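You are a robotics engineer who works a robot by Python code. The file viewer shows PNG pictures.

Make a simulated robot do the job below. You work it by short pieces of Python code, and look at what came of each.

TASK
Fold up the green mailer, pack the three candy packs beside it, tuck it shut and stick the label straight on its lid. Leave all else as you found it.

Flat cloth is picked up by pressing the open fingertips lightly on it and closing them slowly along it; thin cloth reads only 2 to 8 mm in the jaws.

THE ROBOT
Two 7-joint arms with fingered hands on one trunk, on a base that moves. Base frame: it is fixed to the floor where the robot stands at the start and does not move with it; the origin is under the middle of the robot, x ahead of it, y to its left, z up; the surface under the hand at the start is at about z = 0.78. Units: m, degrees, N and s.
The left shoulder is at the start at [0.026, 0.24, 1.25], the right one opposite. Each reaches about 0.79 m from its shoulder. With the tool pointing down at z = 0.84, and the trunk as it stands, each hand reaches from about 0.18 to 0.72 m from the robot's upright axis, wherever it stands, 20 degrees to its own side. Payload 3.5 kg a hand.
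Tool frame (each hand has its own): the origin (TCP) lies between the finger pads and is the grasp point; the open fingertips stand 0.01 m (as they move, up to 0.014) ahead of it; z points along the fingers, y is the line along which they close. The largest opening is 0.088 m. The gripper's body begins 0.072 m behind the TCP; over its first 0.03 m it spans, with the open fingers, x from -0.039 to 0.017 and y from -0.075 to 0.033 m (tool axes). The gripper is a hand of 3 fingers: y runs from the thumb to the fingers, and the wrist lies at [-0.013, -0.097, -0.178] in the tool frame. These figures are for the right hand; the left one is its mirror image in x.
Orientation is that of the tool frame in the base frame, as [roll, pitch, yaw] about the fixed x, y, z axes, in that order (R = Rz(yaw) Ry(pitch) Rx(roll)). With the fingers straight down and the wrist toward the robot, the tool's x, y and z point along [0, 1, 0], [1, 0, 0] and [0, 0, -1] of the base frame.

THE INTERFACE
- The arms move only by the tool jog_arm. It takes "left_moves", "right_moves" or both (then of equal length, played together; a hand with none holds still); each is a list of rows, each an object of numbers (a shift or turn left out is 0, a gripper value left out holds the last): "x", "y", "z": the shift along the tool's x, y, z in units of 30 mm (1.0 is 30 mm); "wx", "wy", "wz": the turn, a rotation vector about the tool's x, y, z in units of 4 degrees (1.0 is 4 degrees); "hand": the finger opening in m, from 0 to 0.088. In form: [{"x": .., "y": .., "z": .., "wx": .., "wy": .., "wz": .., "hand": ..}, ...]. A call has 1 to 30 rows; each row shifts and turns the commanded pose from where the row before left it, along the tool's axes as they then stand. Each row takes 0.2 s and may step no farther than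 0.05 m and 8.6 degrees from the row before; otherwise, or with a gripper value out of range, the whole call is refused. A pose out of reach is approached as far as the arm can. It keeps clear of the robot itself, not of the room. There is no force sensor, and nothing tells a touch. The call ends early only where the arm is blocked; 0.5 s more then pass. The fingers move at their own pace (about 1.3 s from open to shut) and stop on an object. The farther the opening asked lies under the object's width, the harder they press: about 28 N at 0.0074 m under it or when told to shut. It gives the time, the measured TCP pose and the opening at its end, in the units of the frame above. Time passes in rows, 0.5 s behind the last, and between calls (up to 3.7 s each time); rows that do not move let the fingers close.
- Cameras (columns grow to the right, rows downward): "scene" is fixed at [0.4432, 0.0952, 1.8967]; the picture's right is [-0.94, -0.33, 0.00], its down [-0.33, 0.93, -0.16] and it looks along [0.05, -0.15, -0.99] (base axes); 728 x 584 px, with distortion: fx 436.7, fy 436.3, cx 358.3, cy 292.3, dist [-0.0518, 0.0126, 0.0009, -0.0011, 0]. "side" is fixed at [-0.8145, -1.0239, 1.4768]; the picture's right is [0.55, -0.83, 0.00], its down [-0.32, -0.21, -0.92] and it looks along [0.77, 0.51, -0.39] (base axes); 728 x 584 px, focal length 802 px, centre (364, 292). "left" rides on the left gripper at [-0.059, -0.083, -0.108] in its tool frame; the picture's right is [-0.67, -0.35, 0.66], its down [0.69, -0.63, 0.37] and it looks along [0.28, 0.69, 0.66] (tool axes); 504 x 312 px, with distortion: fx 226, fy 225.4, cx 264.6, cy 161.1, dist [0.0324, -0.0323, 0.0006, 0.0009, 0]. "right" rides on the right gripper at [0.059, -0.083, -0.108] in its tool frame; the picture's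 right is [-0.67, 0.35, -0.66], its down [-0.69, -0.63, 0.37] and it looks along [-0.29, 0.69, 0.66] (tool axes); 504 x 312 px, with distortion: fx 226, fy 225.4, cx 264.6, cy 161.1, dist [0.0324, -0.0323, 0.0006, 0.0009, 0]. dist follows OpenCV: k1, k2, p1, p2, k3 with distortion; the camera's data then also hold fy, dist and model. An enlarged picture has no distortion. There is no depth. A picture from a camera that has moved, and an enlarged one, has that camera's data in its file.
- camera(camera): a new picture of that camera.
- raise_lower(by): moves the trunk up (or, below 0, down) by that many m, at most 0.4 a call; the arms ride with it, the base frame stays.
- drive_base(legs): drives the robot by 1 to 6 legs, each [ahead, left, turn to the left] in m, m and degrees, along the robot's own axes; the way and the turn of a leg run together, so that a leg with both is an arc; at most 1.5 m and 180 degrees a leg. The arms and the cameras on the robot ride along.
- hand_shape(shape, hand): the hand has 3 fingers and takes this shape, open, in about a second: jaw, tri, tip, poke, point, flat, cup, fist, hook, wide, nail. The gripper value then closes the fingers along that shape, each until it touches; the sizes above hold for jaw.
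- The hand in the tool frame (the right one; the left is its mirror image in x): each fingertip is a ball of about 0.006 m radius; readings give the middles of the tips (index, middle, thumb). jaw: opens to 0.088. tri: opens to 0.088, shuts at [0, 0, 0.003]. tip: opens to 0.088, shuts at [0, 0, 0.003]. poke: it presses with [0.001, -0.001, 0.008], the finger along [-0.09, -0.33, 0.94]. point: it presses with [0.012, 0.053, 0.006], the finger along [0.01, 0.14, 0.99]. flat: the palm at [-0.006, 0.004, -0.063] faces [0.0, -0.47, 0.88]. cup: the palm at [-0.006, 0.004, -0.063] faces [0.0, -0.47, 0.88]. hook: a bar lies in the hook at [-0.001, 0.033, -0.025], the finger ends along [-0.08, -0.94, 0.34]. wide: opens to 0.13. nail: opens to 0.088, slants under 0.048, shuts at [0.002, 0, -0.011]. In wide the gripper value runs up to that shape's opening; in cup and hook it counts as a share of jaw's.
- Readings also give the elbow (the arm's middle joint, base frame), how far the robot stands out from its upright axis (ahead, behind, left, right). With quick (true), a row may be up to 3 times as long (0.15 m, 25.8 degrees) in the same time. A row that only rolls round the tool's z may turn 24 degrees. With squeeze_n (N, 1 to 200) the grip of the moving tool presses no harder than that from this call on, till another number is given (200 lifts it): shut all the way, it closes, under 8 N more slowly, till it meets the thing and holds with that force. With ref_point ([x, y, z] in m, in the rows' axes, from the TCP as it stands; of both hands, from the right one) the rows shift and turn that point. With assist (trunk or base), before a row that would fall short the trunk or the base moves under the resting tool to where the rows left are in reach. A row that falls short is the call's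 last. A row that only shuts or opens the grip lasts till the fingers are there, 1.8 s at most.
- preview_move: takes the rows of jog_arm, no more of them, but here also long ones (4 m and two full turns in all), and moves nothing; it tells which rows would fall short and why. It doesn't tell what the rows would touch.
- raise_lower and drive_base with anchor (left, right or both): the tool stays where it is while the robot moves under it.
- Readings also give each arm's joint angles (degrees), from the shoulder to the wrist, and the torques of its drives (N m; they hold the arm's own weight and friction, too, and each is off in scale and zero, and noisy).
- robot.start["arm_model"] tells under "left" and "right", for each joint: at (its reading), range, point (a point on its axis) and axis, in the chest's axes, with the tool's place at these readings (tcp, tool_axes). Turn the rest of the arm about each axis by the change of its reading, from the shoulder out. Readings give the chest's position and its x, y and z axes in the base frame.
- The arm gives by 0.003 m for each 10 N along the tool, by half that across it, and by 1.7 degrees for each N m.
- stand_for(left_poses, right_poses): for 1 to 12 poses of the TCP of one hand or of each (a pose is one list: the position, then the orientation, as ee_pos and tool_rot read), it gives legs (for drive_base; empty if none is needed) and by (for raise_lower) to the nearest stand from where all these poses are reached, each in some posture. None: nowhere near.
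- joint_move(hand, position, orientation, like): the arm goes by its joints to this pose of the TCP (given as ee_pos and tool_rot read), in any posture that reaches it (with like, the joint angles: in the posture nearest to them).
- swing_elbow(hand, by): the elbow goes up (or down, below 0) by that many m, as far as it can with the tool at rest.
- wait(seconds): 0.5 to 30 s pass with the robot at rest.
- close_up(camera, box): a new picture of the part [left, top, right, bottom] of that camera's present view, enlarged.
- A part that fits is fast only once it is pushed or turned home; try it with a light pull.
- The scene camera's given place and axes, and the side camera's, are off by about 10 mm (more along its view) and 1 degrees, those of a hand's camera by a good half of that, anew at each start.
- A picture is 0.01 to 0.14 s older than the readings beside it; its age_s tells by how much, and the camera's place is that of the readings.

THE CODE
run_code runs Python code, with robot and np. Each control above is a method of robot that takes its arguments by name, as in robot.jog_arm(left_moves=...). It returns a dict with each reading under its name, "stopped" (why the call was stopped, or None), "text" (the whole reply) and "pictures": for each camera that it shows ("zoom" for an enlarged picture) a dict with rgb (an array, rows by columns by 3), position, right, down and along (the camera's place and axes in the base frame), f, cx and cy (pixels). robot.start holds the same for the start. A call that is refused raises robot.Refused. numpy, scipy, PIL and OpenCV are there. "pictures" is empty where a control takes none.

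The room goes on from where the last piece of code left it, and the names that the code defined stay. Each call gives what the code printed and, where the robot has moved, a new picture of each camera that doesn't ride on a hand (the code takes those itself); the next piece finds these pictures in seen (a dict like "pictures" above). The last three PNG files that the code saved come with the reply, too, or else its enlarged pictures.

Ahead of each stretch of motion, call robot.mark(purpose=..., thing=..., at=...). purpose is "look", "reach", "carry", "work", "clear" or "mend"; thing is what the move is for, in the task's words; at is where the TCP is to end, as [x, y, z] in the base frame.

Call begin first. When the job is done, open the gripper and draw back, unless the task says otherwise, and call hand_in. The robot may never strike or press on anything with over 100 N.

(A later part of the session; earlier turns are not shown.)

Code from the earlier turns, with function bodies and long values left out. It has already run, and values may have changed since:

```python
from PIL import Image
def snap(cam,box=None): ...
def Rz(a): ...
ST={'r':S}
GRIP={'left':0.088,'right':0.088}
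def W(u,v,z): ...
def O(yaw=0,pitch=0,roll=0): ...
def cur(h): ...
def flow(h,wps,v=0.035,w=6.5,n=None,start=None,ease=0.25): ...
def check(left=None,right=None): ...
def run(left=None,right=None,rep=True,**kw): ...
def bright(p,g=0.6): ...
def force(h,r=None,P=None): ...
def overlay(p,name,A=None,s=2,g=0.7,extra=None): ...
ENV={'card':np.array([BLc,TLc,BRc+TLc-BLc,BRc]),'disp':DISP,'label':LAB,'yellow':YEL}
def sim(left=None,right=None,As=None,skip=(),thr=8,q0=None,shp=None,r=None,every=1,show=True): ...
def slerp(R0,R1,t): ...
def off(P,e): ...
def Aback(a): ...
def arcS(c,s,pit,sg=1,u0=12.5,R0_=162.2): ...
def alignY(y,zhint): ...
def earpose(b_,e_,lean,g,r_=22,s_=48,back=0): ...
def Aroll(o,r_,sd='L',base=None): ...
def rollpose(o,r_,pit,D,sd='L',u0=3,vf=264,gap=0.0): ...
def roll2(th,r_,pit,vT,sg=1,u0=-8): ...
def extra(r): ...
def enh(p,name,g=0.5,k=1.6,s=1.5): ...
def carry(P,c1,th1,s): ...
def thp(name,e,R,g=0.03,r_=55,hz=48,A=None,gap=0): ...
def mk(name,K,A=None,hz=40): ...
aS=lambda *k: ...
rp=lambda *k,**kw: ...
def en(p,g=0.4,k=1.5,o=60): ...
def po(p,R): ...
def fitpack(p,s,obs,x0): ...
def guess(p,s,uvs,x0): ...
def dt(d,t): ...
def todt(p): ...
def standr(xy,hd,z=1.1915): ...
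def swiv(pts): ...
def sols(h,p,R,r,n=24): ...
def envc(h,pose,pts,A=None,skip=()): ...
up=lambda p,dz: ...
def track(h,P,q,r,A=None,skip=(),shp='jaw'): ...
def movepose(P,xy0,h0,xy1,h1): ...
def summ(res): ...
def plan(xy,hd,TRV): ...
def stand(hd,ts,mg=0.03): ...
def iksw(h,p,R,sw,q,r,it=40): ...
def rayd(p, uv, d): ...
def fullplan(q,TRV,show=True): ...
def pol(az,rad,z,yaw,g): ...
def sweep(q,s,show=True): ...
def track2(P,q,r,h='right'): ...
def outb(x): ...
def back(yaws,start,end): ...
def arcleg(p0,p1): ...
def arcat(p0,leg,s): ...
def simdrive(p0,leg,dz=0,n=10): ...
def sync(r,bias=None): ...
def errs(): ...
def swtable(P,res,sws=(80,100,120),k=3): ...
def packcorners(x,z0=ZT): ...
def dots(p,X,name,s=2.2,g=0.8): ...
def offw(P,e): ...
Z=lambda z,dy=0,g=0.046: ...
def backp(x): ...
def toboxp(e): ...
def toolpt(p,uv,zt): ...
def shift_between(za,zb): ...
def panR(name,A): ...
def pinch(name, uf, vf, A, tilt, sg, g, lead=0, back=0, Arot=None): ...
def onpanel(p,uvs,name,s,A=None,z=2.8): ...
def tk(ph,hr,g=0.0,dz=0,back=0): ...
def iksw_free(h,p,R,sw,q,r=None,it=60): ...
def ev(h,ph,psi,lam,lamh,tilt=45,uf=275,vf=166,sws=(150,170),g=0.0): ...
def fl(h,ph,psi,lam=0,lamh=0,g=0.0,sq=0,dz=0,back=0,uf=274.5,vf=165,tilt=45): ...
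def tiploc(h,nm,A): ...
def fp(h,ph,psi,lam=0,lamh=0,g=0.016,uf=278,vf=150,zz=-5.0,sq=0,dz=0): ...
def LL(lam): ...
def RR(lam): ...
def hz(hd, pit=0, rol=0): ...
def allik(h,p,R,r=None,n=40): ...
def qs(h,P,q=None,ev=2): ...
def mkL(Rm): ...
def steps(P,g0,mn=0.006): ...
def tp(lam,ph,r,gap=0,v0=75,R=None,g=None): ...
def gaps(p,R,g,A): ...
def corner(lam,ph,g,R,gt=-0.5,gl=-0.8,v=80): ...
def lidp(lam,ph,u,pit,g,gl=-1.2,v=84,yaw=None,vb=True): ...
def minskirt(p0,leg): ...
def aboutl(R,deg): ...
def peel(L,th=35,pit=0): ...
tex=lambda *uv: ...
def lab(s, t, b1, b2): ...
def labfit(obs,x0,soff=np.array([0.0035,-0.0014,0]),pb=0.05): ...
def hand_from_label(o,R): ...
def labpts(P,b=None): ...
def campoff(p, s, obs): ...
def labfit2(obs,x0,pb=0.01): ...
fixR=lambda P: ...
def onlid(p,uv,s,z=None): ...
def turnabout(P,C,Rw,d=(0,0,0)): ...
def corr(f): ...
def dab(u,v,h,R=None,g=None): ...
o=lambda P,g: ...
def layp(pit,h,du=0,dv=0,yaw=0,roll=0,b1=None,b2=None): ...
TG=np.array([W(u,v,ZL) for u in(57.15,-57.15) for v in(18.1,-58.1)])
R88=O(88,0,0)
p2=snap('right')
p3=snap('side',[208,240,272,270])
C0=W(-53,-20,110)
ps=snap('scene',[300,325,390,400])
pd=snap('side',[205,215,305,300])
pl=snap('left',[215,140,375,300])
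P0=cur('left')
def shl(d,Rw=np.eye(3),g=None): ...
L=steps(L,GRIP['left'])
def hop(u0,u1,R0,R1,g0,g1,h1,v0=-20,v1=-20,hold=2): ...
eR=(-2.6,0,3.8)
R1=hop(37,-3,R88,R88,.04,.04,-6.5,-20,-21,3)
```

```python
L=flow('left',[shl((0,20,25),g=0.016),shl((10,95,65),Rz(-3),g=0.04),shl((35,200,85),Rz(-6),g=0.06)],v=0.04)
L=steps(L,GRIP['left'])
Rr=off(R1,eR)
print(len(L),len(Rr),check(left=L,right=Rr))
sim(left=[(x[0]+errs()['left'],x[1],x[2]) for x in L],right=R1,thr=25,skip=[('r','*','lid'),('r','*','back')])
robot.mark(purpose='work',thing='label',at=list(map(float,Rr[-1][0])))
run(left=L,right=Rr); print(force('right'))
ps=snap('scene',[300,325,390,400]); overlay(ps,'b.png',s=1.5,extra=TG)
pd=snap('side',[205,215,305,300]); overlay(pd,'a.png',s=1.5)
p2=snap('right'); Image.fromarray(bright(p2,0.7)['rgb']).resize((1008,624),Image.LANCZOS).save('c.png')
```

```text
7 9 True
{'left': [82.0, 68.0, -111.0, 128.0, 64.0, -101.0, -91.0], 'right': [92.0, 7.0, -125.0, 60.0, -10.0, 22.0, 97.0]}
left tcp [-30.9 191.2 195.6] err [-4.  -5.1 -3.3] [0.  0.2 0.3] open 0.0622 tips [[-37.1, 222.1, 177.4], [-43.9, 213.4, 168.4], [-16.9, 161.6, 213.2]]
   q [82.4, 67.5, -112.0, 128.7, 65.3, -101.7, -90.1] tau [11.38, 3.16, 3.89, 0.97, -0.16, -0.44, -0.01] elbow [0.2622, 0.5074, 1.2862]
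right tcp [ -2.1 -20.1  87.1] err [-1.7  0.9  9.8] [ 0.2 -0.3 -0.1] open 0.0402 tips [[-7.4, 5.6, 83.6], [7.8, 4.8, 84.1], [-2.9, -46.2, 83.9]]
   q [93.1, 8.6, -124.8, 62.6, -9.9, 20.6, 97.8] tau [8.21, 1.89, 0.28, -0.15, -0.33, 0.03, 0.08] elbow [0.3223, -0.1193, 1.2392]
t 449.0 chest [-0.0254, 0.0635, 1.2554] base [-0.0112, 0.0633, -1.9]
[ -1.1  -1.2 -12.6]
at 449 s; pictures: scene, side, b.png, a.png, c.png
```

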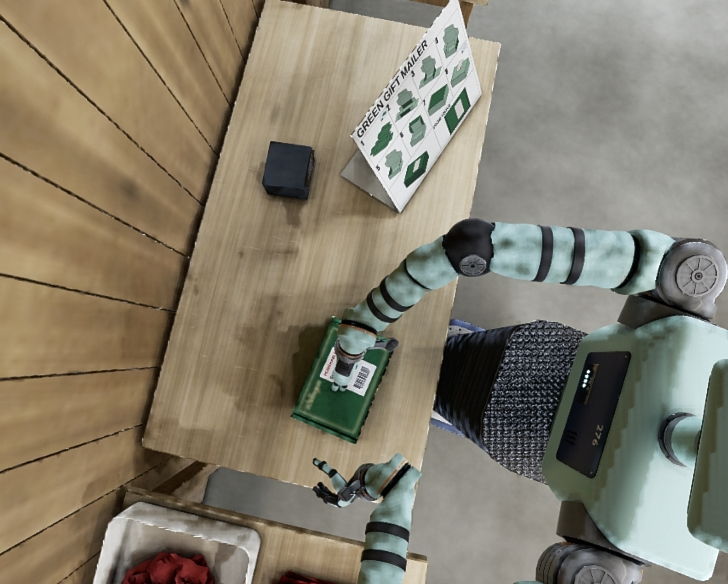

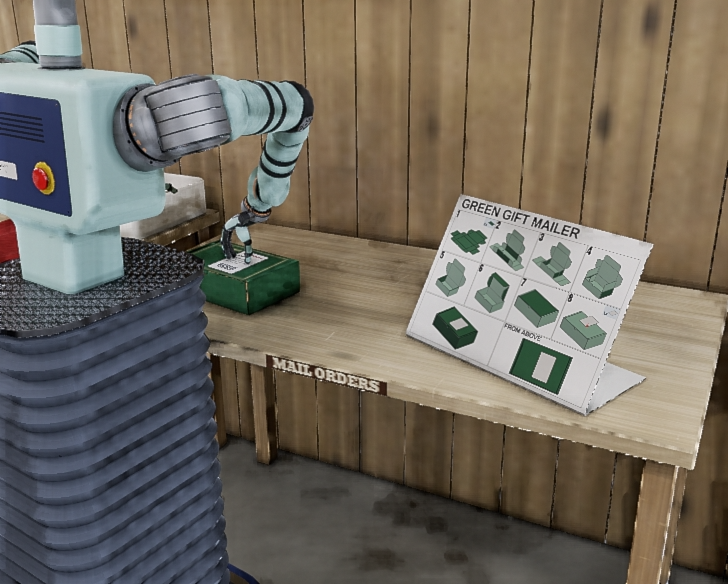

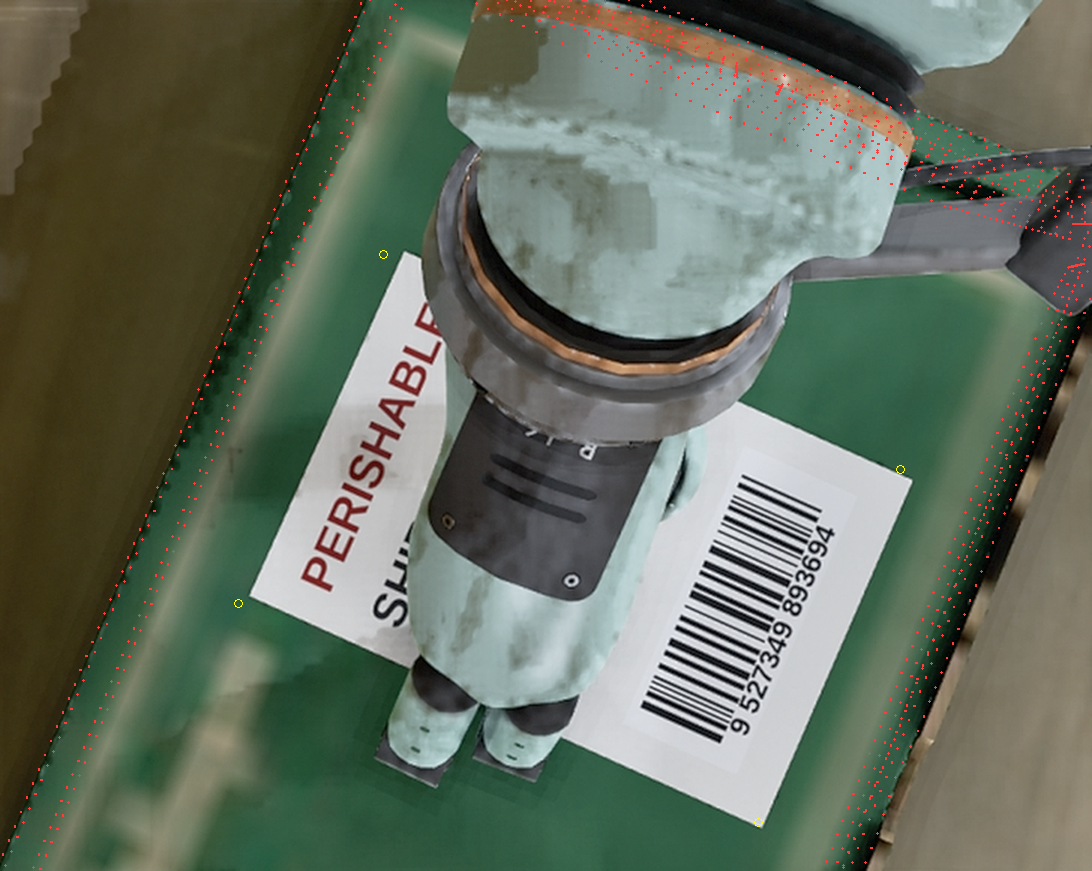

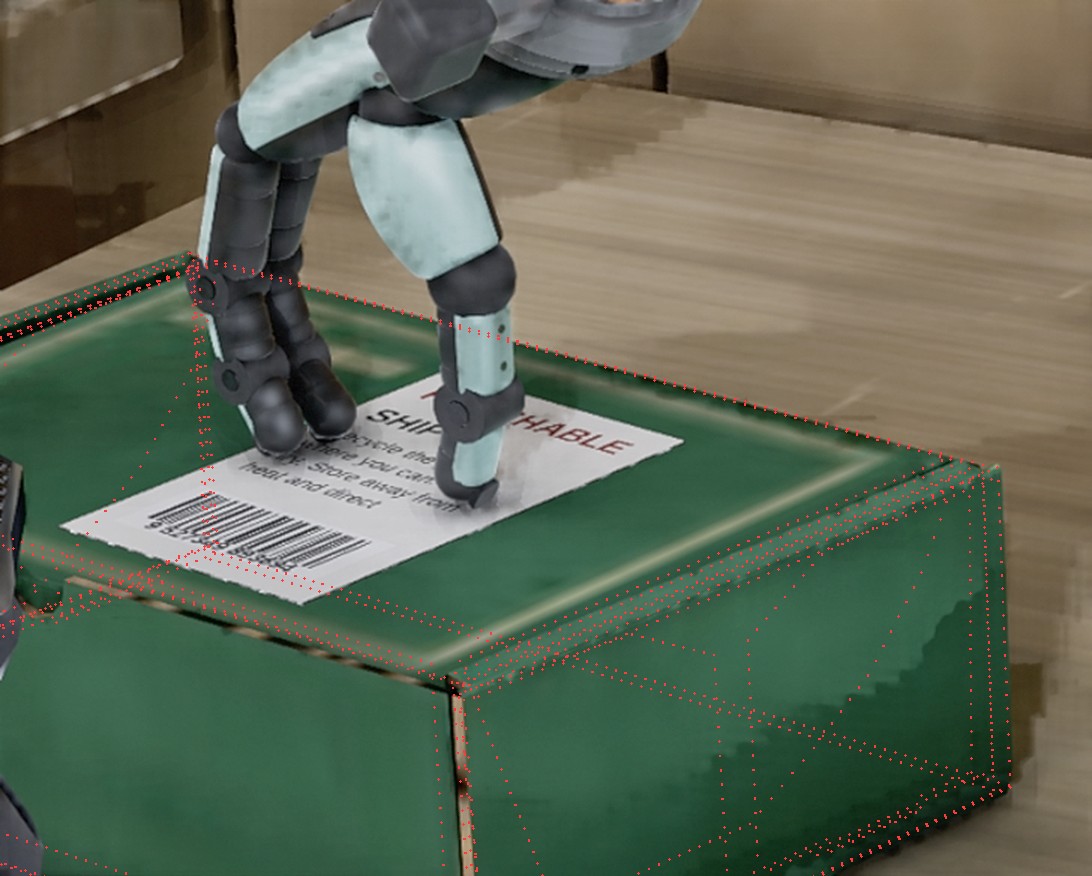

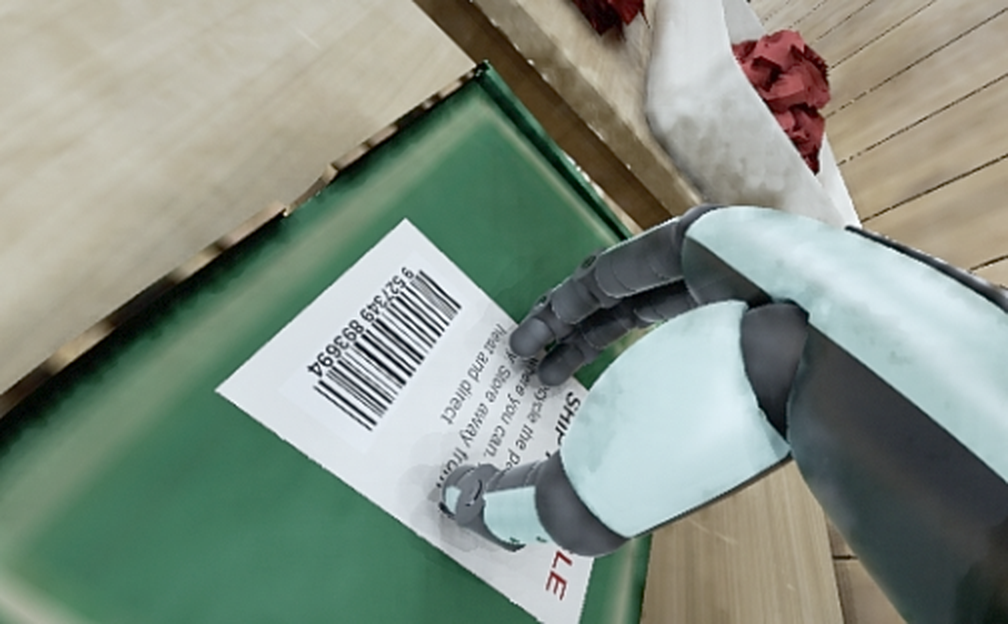

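```python
eR=(-2.0,0.5,3.8)
A=hop(-3,-42,R88,R88,.04,.04,-6.5,-21,-20,3)
g=0.004
B=[dab(-42,-20,2,R88,.04),dab(-42,-20,8,R88,g),dab(-42,-20,9,R88,g),dab(-42,-20,6,R88,g),dab(-42,-20,1,R88,g),dab(-42,-20,-3,R88,g)]+[dab(-42,-20,-5,R88,g)]*3
C=hop(-42,-3,R88,R88,g,g,-5,-20,-21,3)
D=hop(-3,35,R88,R88,g,g,-5,-21,-21,3)
print(check(right=off(A+B+C+D,eR)))
sim(left=[cur('left')],right=A+B+C+D,thr=20,skip=[('r','*','lid'),('r','*','back'),('r','*','tuck')],every=3)
Rr=off(A,eR)
robot.mark(purpose='work',thing='label',at=list(map(float,Rr[-1][0])))
run(right=Rr); print(force('right'))
pd=snap('side',[205,215,305,300]); overlay(pd,'a.png',s=1.5)
```

```text
True
{'left': [82.0, 69.0, -112.0, 128.0, 64.0, -99.0, -93.0], 'right': [88.0, 3.0, -125.0, 43.0, -13.0, 35.0, 92.0]}
right tcp [-42.2 -18.5  86. ] err [-2.2  2.   8.7] [-0.1 -0.2  0. ] open 0.0408 tips [[-47.5, 7.1, 82.3], [-31.7, 7.3, 83.2], [-43.4, -45.7, 83.4]]
   q [95.8, 9.9, -125.6, 74.3, -6.8, 10.3, 101.8] tau [10.98, 2.87, 0.5, -1.22, -0.14, -0.37, 0.07] elbow [0.3219, -0.1172, 1.2557]
t 450.9 chest [-0.0253, 0.0639, 1.2554] base [-0.0113, 0.0633, -1.9]
[ 1.  -1.2 -8.5]
at 451 s; pictures: scene, side, a.png
```

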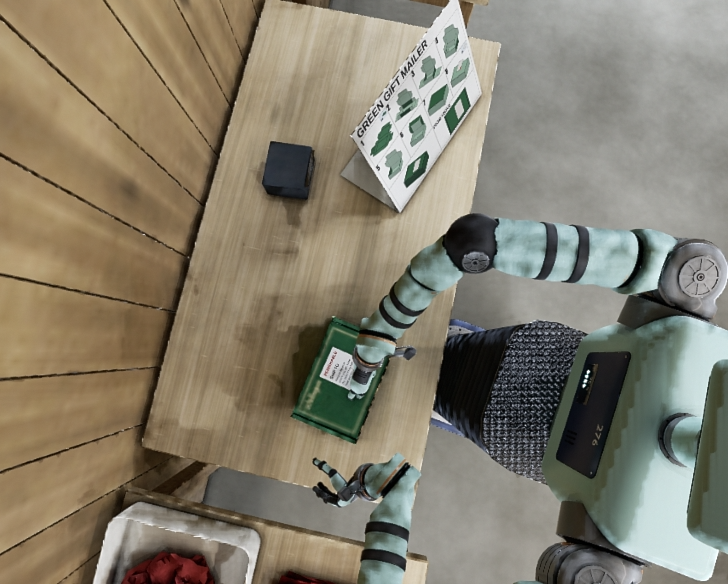

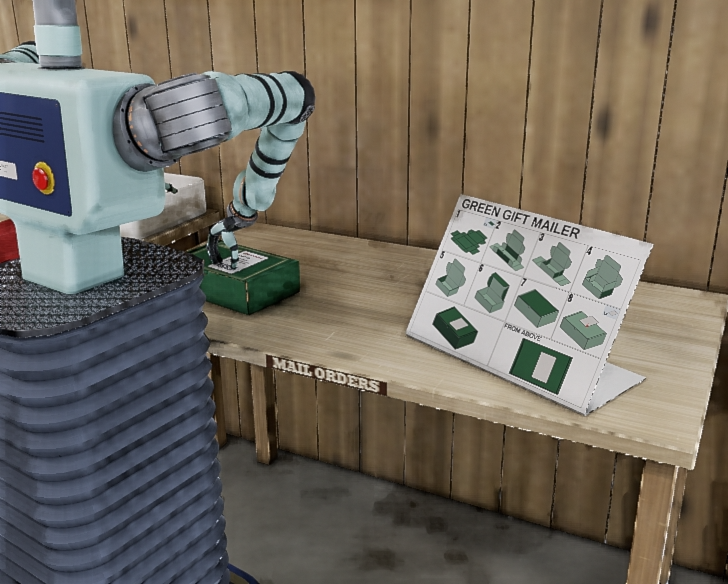

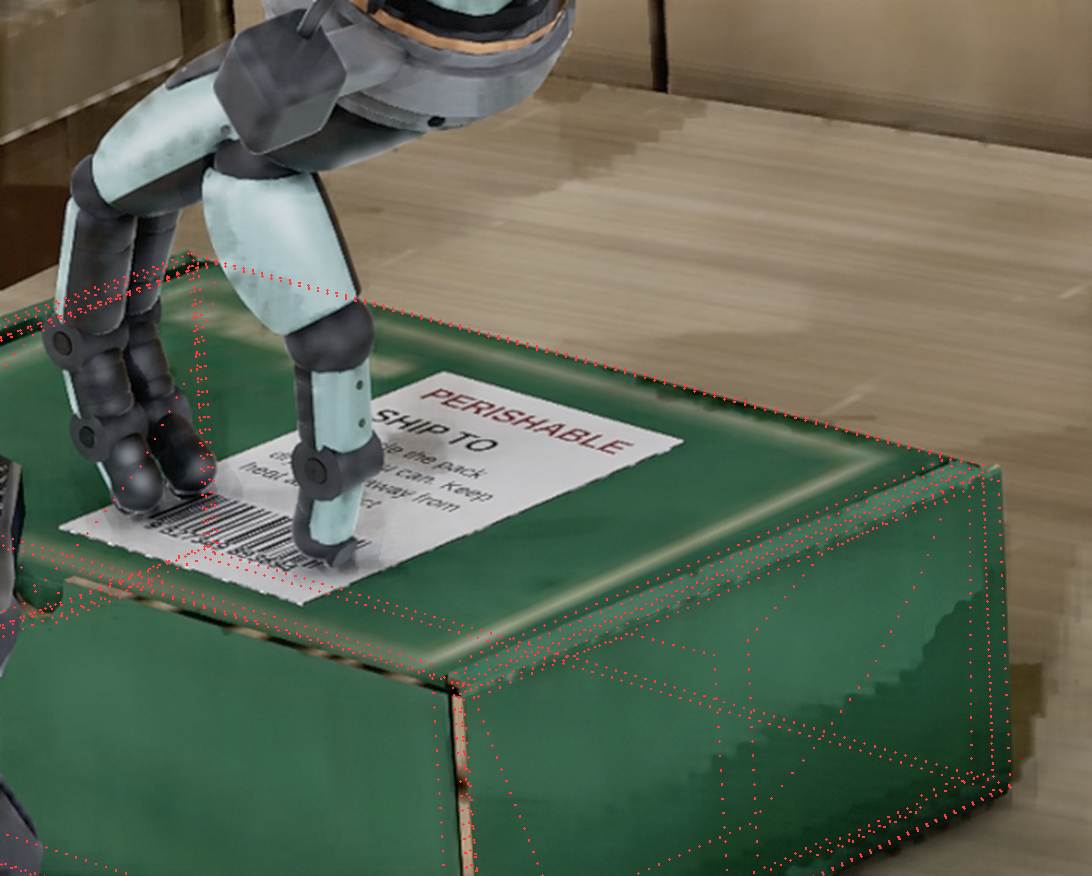

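```python
A2=[dab(-42,-20,-9,R88,.04)]*3+[dab(-42,-20,-4,R88,.04)]
B=[dab(-42,-20,3,R88,.04),dab(-42,-20,9,R88,g),dab(-42,-20,9,R88,g),dab(-42,-20,6,R88,g),dab(-42,-20,0,R88,g),dab(-42,-20,-4,R88,g)]+[dab(-42,-20,-7,R88,g)]*3
C=hop(-42,-3,R88,R88,g,g,-6,-20,-21,3)
Rr=off(A2+B+C,eR)
print(len(Rr),check(right=Rr))
robot.mark(purpose='work',thing='label',at=list(map(float,Rr[-1][0])))
run(right=Rr); print(force('right'))
pd=snap('side',[205,215,305,300]); overlay(pd,'a.png',s=1.5)
```

```text
22 True
right tcp [ -4.4 -20.5  86.7] err [-3.4  1.   8.9] [-0.2 -0.2 -0.1] open 0.0057 tips [[-9.2, -12.6, 83.2], [5.6, -14.5, 83.8], [-4.1, -28.3, 84.7]]
   q [93.6, 8.3, -125.6, 62.8, -8.5, 20.7, 97.2] tau [10.52, 2.68, 0.76, -0.79, -0.22, -0.32, 0.04] elbow [0.3176, -0.1143, 1.2398]
t 455.7 chest [-0.0253, 0.0636, 1.2554] base [-0.0113, 0.0633, -1.9]
[ 0.5 -0.8 -9.4]
at 456 s; pictures: scene, side, a.png
```

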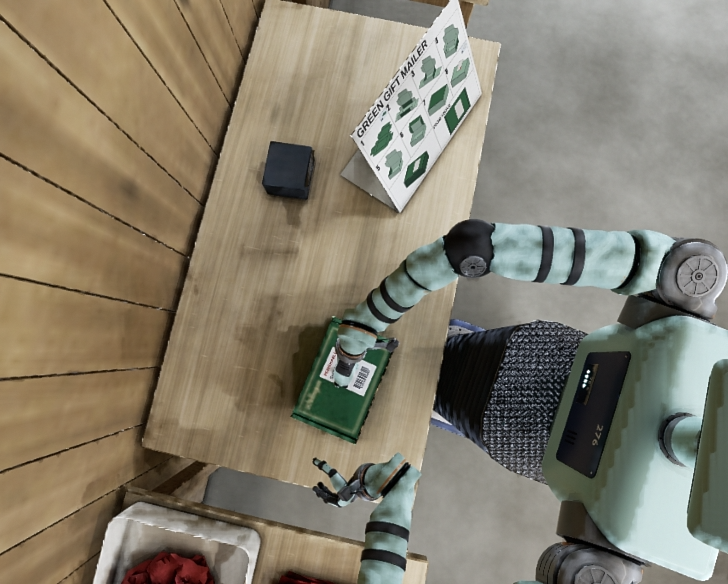

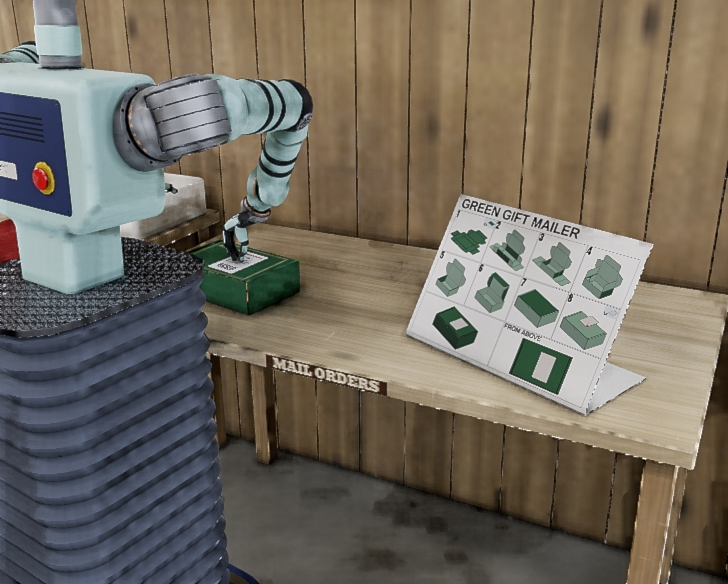

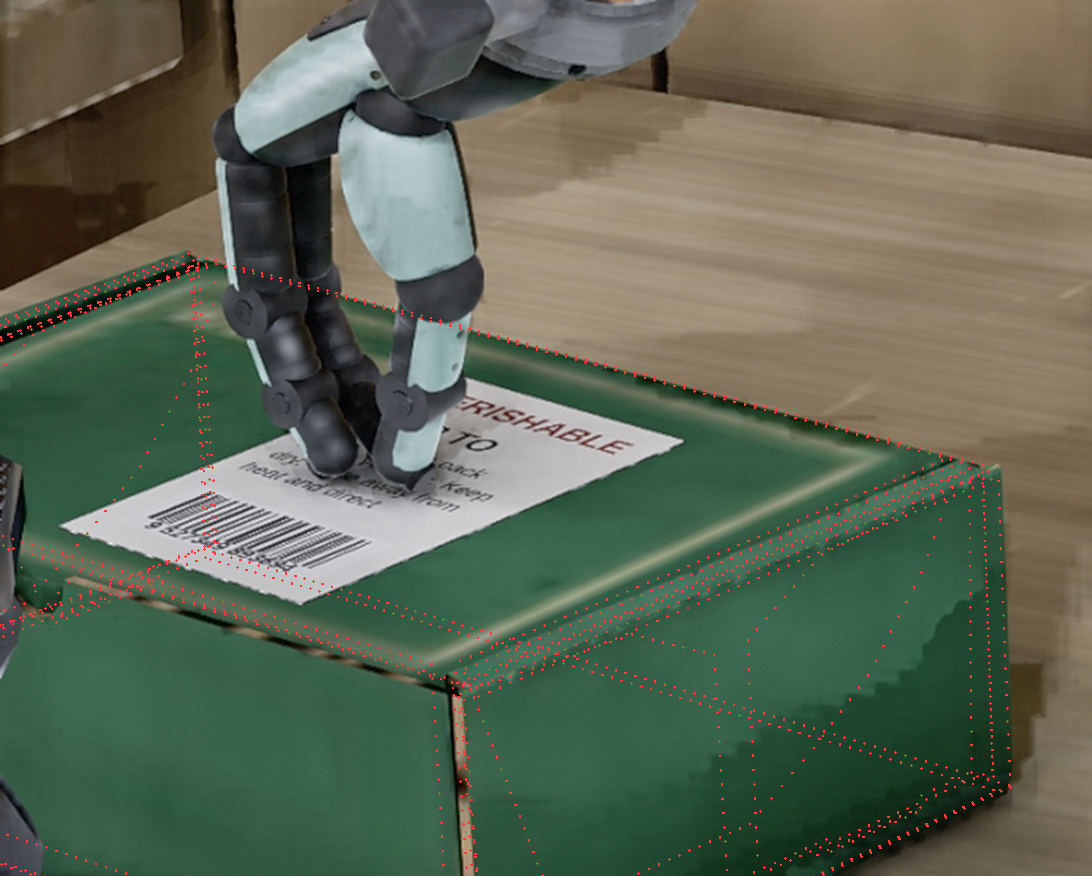

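```python
D=hop(-3,36,R88,R88,g,g,-6.5,-21,-21,3)
Rr=off(D,eR)
E=flow('right',off([dab(34,-23,25,R88,0.012),dab(15,-70,75,O(80,0,0),0.04),dab(-20,-150,110,O(65,0,0),0.06)],eR),v=0.04,start=Rr[-1])
E=steps(E,g)
print(len(E),check(right=Rr+E)); res=track('right',Rr+E,ST['r']['right_joint angles'],None); print(summ(res))
print([round(x[2],3) for x in E])
```

```text
6 True
card 293 env (293.4, 'wrist', 'card') err 0 lim 15 j4 40 j2 35 dq 16 sw [42, 42, 42, 36, 35] q [112, 35, -132, 105, 4, -6, 115]
[0.011, 0.023, 0.038, 0.047, 0.06, 0.06]
at 456 s; pictures: scene, side
```

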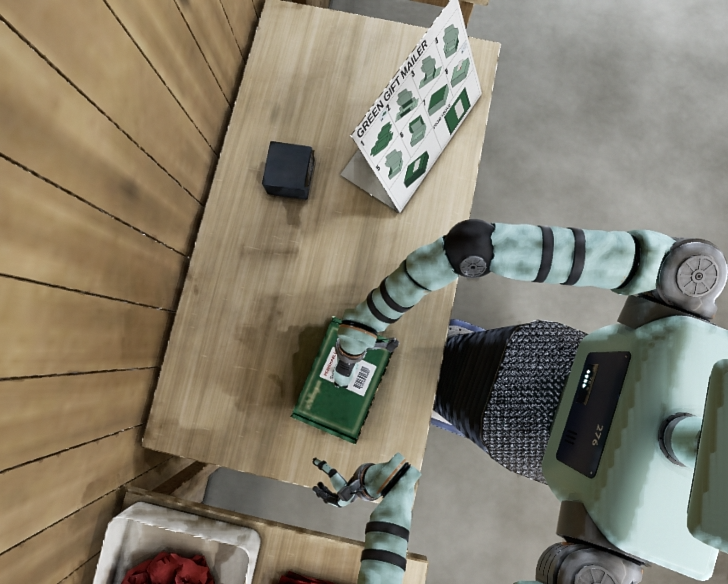

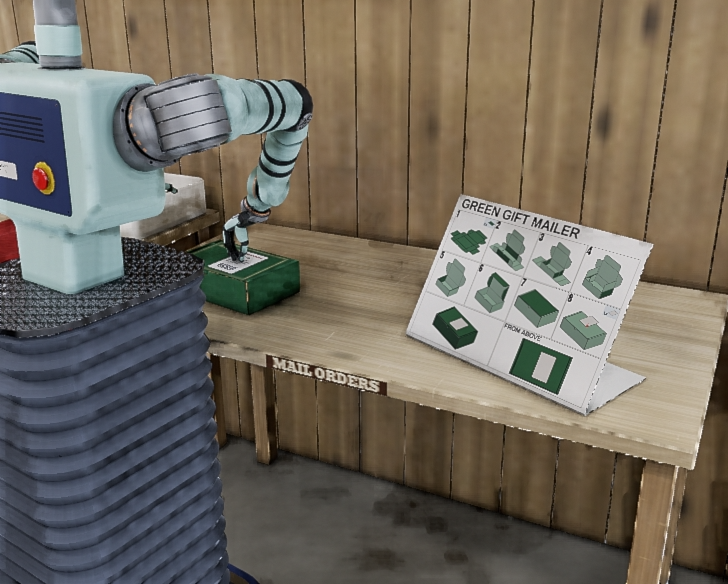

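```python
robot.mark(purpose='work',thing='label',at=list(map(float,Rr[-1][0])))
run(right=Rr); print(force('right'))
E=[off([dab(36,-21,3,R88,g)],eR)[0]]+flow('right',off([dab(34,-23,25,R88,0.012),dab(15,-70,75,O(80,0,0),0.04),dab(-20,-160,110,O(65,0,0),0.07)],eR),v=0.04,start=off([dab(36,-21,3,R88,g)],eR)[0])
E=steps(E,g)
robot.mark(purpose='clear',thing='green mailer',at=list(map(float,E[-1][0])))
run(right=E)
ps=snap('scene',[275,305,415,450]); Image.fromarray(bright(ps,0.7)['rgb']).resize((int(ps['rgb'].shape[1]*1.6),int(ps['rgb'].shape[0]*1.6)),Image.LANCZOS).save('b.png')
pd=snap('side',[185,230,315,325]); Image.fromarray(bright(pd,0.7)['rgb']).resize((int(pd['rgb'].shape[1]*1.6),int(pd['rgb'].shape[0]*1.6)),Image.LANCZOS).save('a.png')
p2=snap('right'); Image.fromarray(bright(p2,0.7)['rgb']).resize((1008,624),Image.LANCZOS).save('c.png')
```

```text
right tcp [ 34.1 -22.1  89.4] err [-3.9 -0.6 12.1] [-0.3 -0.2 -0.2] open 0.0027 tips [[29.3, -14.3, 85.8], [43.5, -14.0, 85.9], [33.8, -30.4, 86.6]]
   q [90.0, 4.3, -126.0, 46.3, -11.3, 33.7, 92.6] tau [8.1, 0.56, -0.54, -0.82, -0.57, -0.44, -0.01] elbow [0.314, -0.1, 1.2164]
t 457.9 chest [-0.0272, 0.0641, 1.2545] base [-0.0113, 0.0633, -1.9]
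[  0.9   1.4 -16.2]
right tcp [ -22.2 -160.8  197.9] err [-4.2 -0.3  4.1] [ 0.1  0.  -0.2] open 0.066 tips [[-10.3, -124.5, 194.3], [1.8, -131.1, 193.3], [-37.2, -195.5, 194.5]]
   q [113.1, 38.3, -132.5, 108.3, 5.2, -6.3, 112.4] tau [14.33, 2.51, 3.86, -1.77, -0.01, -0.23, 0.07] elbow [0.2997, -0.236, 1.3824]
t 459.7 chest [-0.0243, 0.0642, 1.2543] base [-0.0113, 0.0633, -1.9]
at 460 s; pictures: scene, side, b.png, a.png, c.png
```

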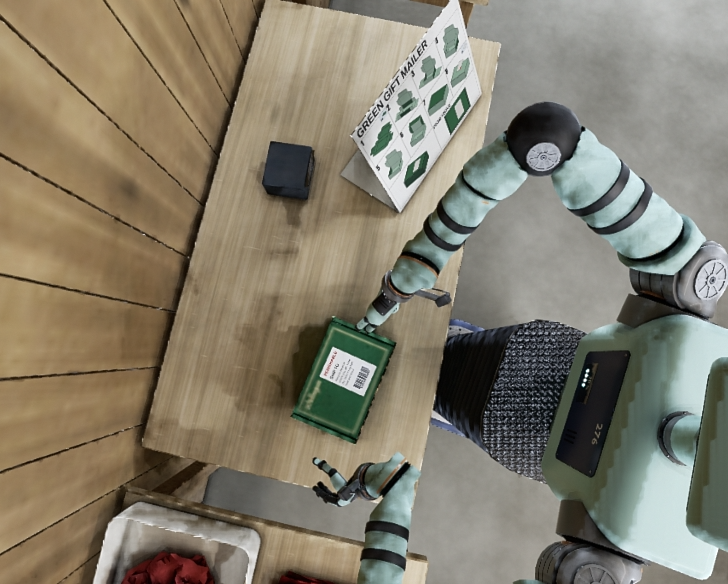

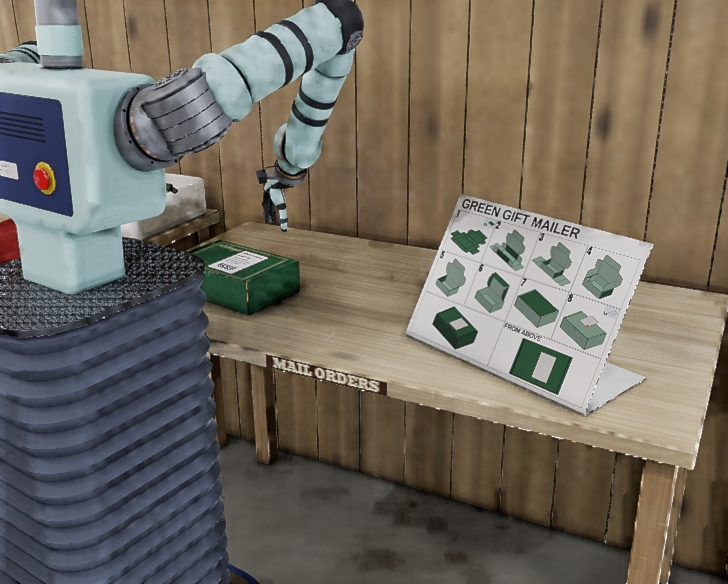

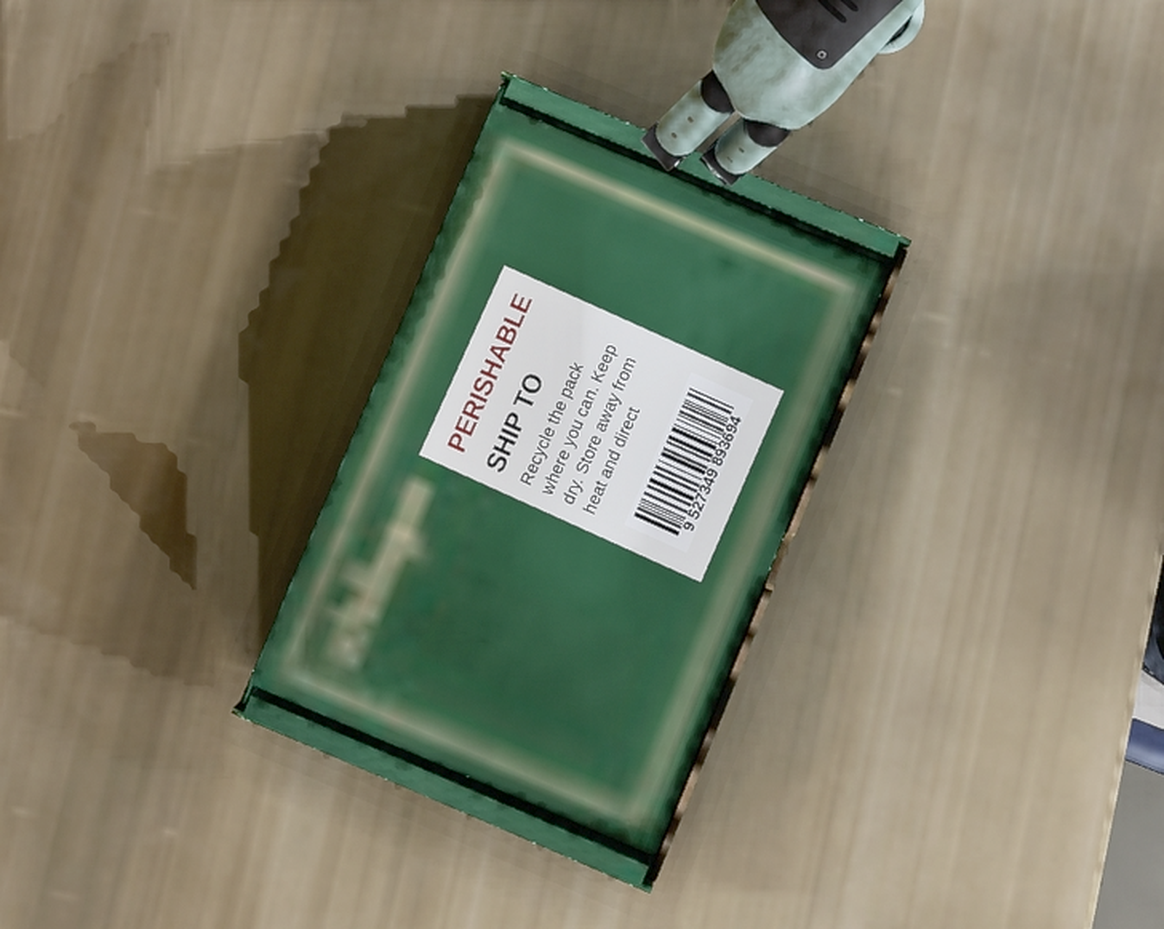

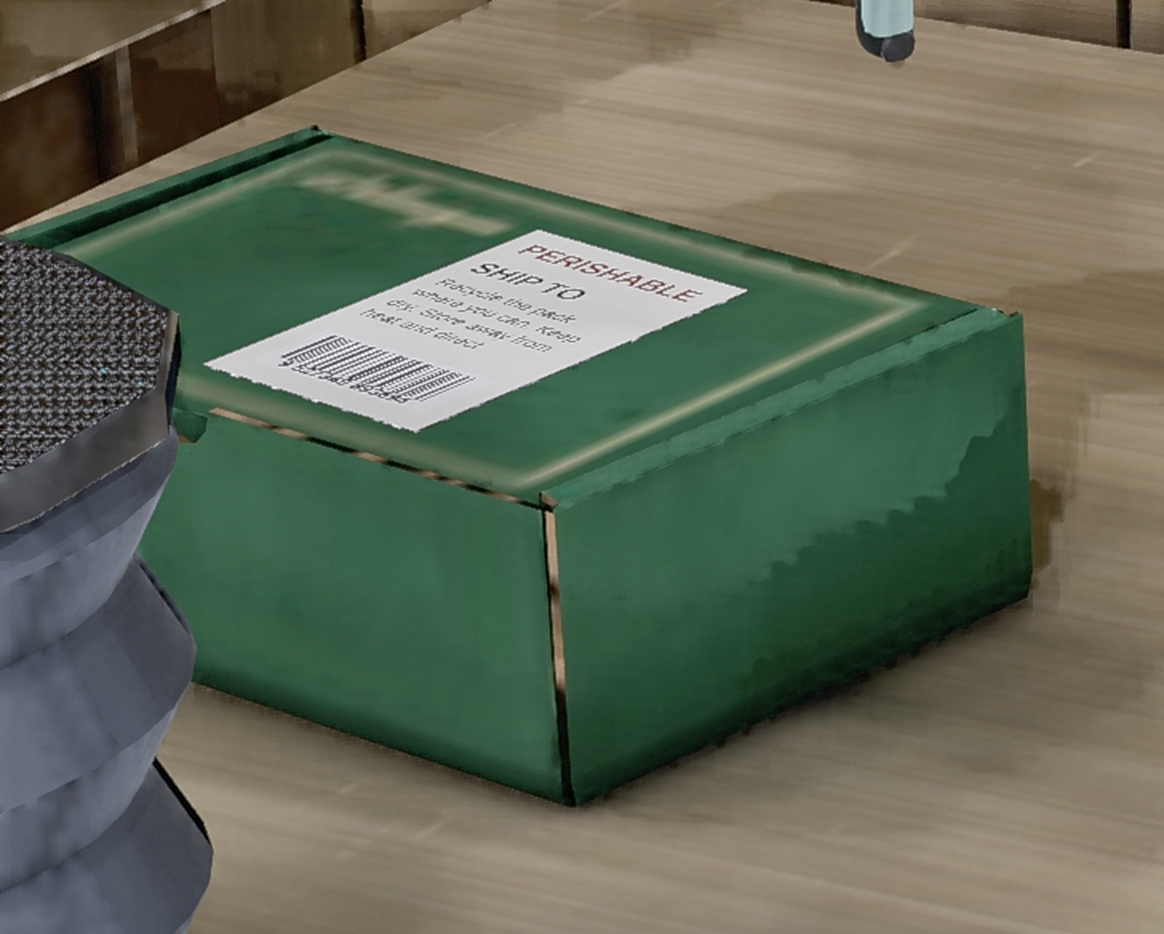

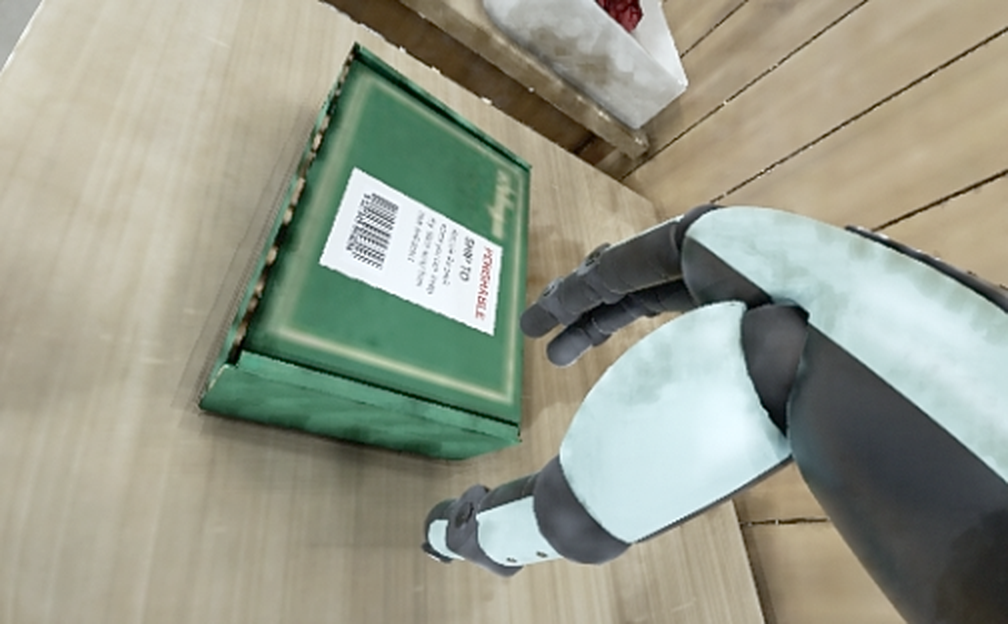

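```python
C=np.array([onlid(ps,uv,1.6) for uv in[(419,454),(504,266),(783,392),(702,581)]])
print(np.round(C,1),'centre',np.round(C.mean(0),1))
a=(C[0]+C[1]-C[2]-C[3]); b=(C[0]+C[3]-C[1]-C[2]); print('yaw',np.degrees(np.arctan2(a[1],a[0])),np.degrees(np.arctan2(-b[0],b[1])))
K=np.array([onlid(ps,uv,1.6) for uv in[(233,712),(504,72),(911,241),(650,891)]]); print(np.round(K,1),np.round(K.mean(0),1))
a=(K[0]+K[1]-K[2]-K[3]); b=(K[0]+K[3]-K[1]-K[2]); print('box yaw',np.degrees(np.arctan2(a[1],a[0])),np.degrees(np.arctan2(-b[0],b[1])))
s0=robot.start['pictures']['scene']['rgb']; s1=robot.camera(camera='scene')['pictures']['scene']['rgb']
Image.fromarray(np.hstack([s0,s1])).save('a.png')
pl=snap('left'); Image.fromarray(bright(pl,0.7)['rgb']).resize((1008,624),Image.LANCZOS).save('b.png')
pc=snap('side',[415,290,620,410]); Image.fromarray(pc['rgb']).resize((1456,int(1456*pc['rgb'].shape[0]/pc['rgb'].shape[1])),Image.LANCZOS).save('c.png')
```

```text
[[ 55.9  15.6  78.8]
 [ 53.6 -60.   78.8]
 [-60.2 -56.7  78.8]
 [-58.4  18.2  78.8]] centre [ -2.3 -20.7  78.8]
yaw -1.492262961887415 -1.5508073205207673
[[  82.4  126.9   78.8]
 [  81.8 -126.9   78.8]
 [ -83.5 -126.5   78.8]
 [ -82.6  127.    78.8]] [-0.5  0.1 78.8]
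box yaw -0.09538161021431794 -0.17085640393778784
at 460 s; pictures: a.png, b.png, c.png
```

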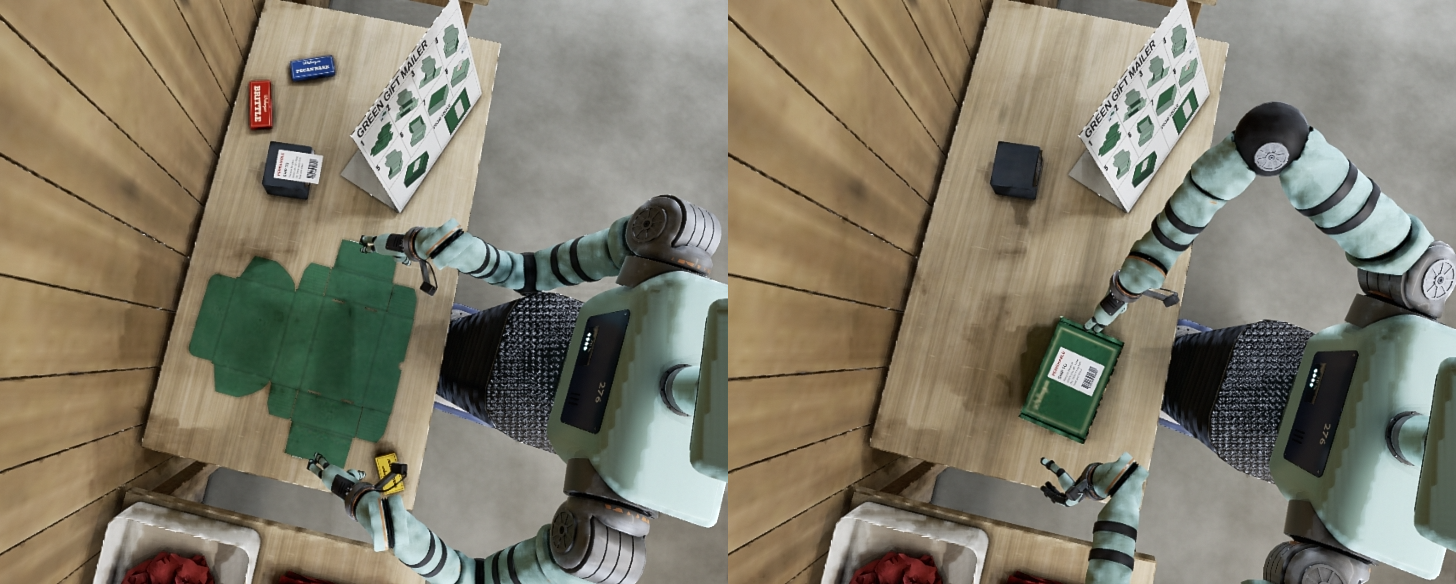

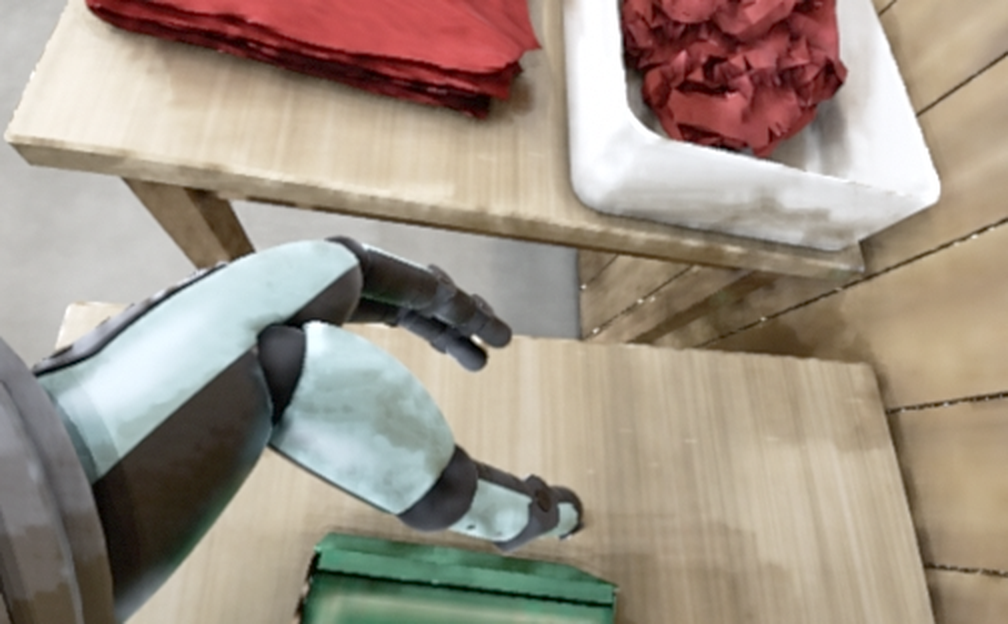

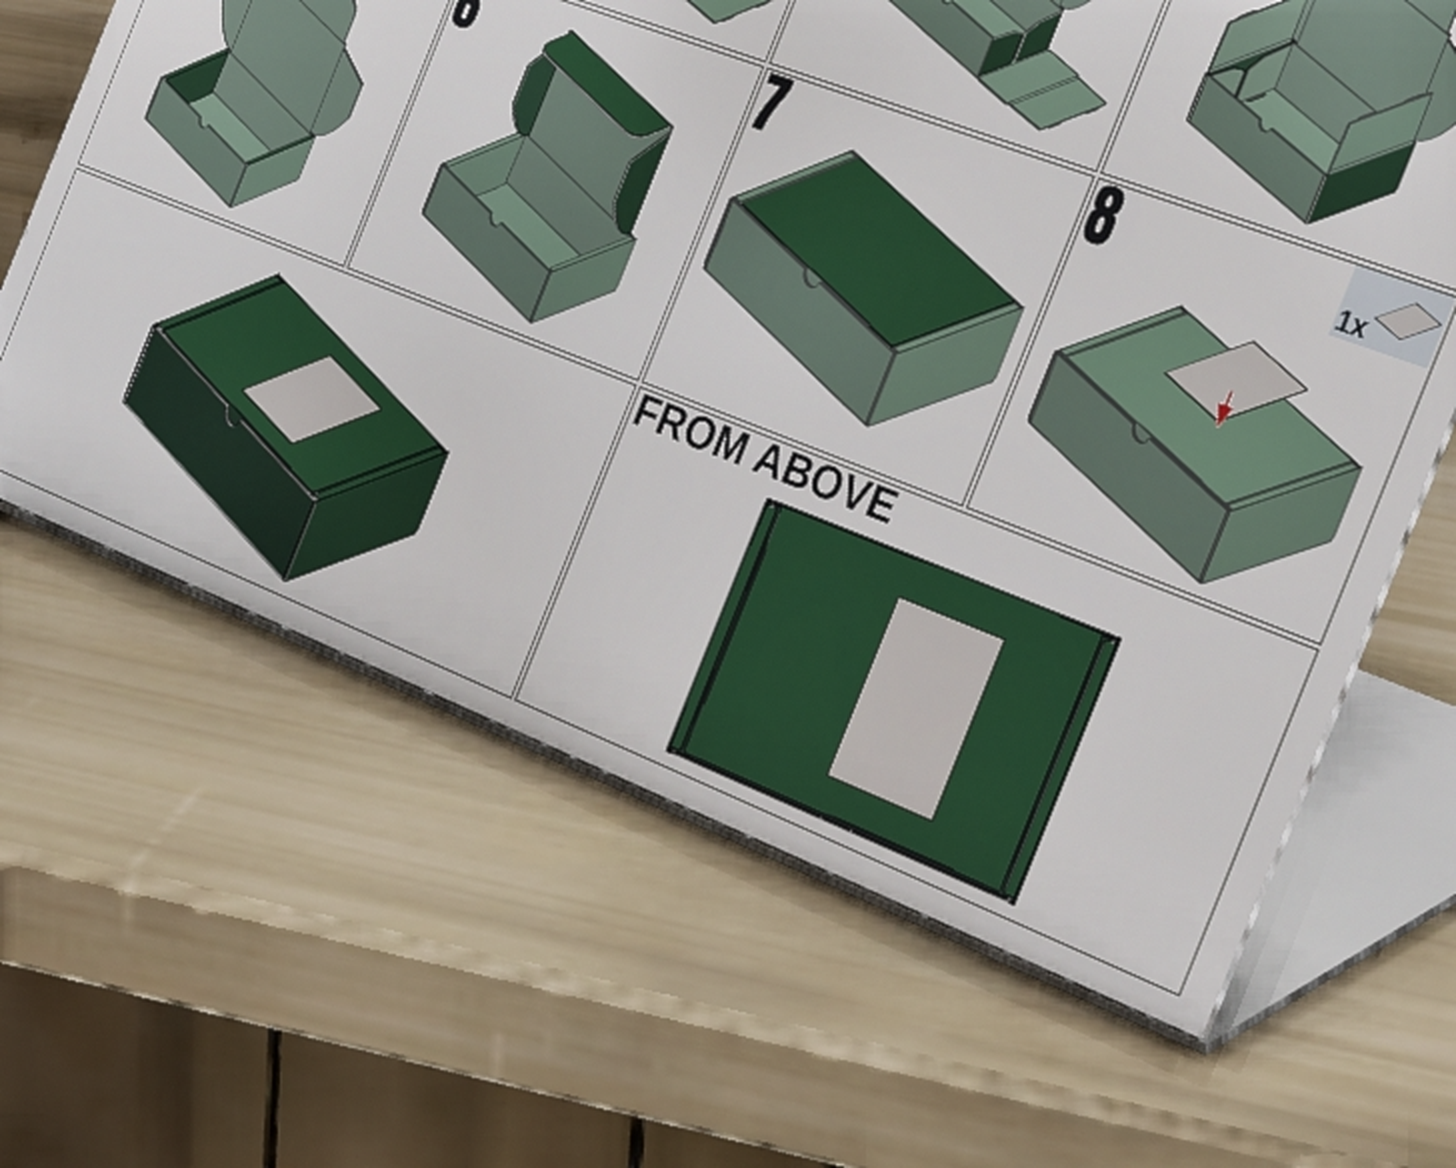

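Request:
hand_in()

```text
Handed in.
```

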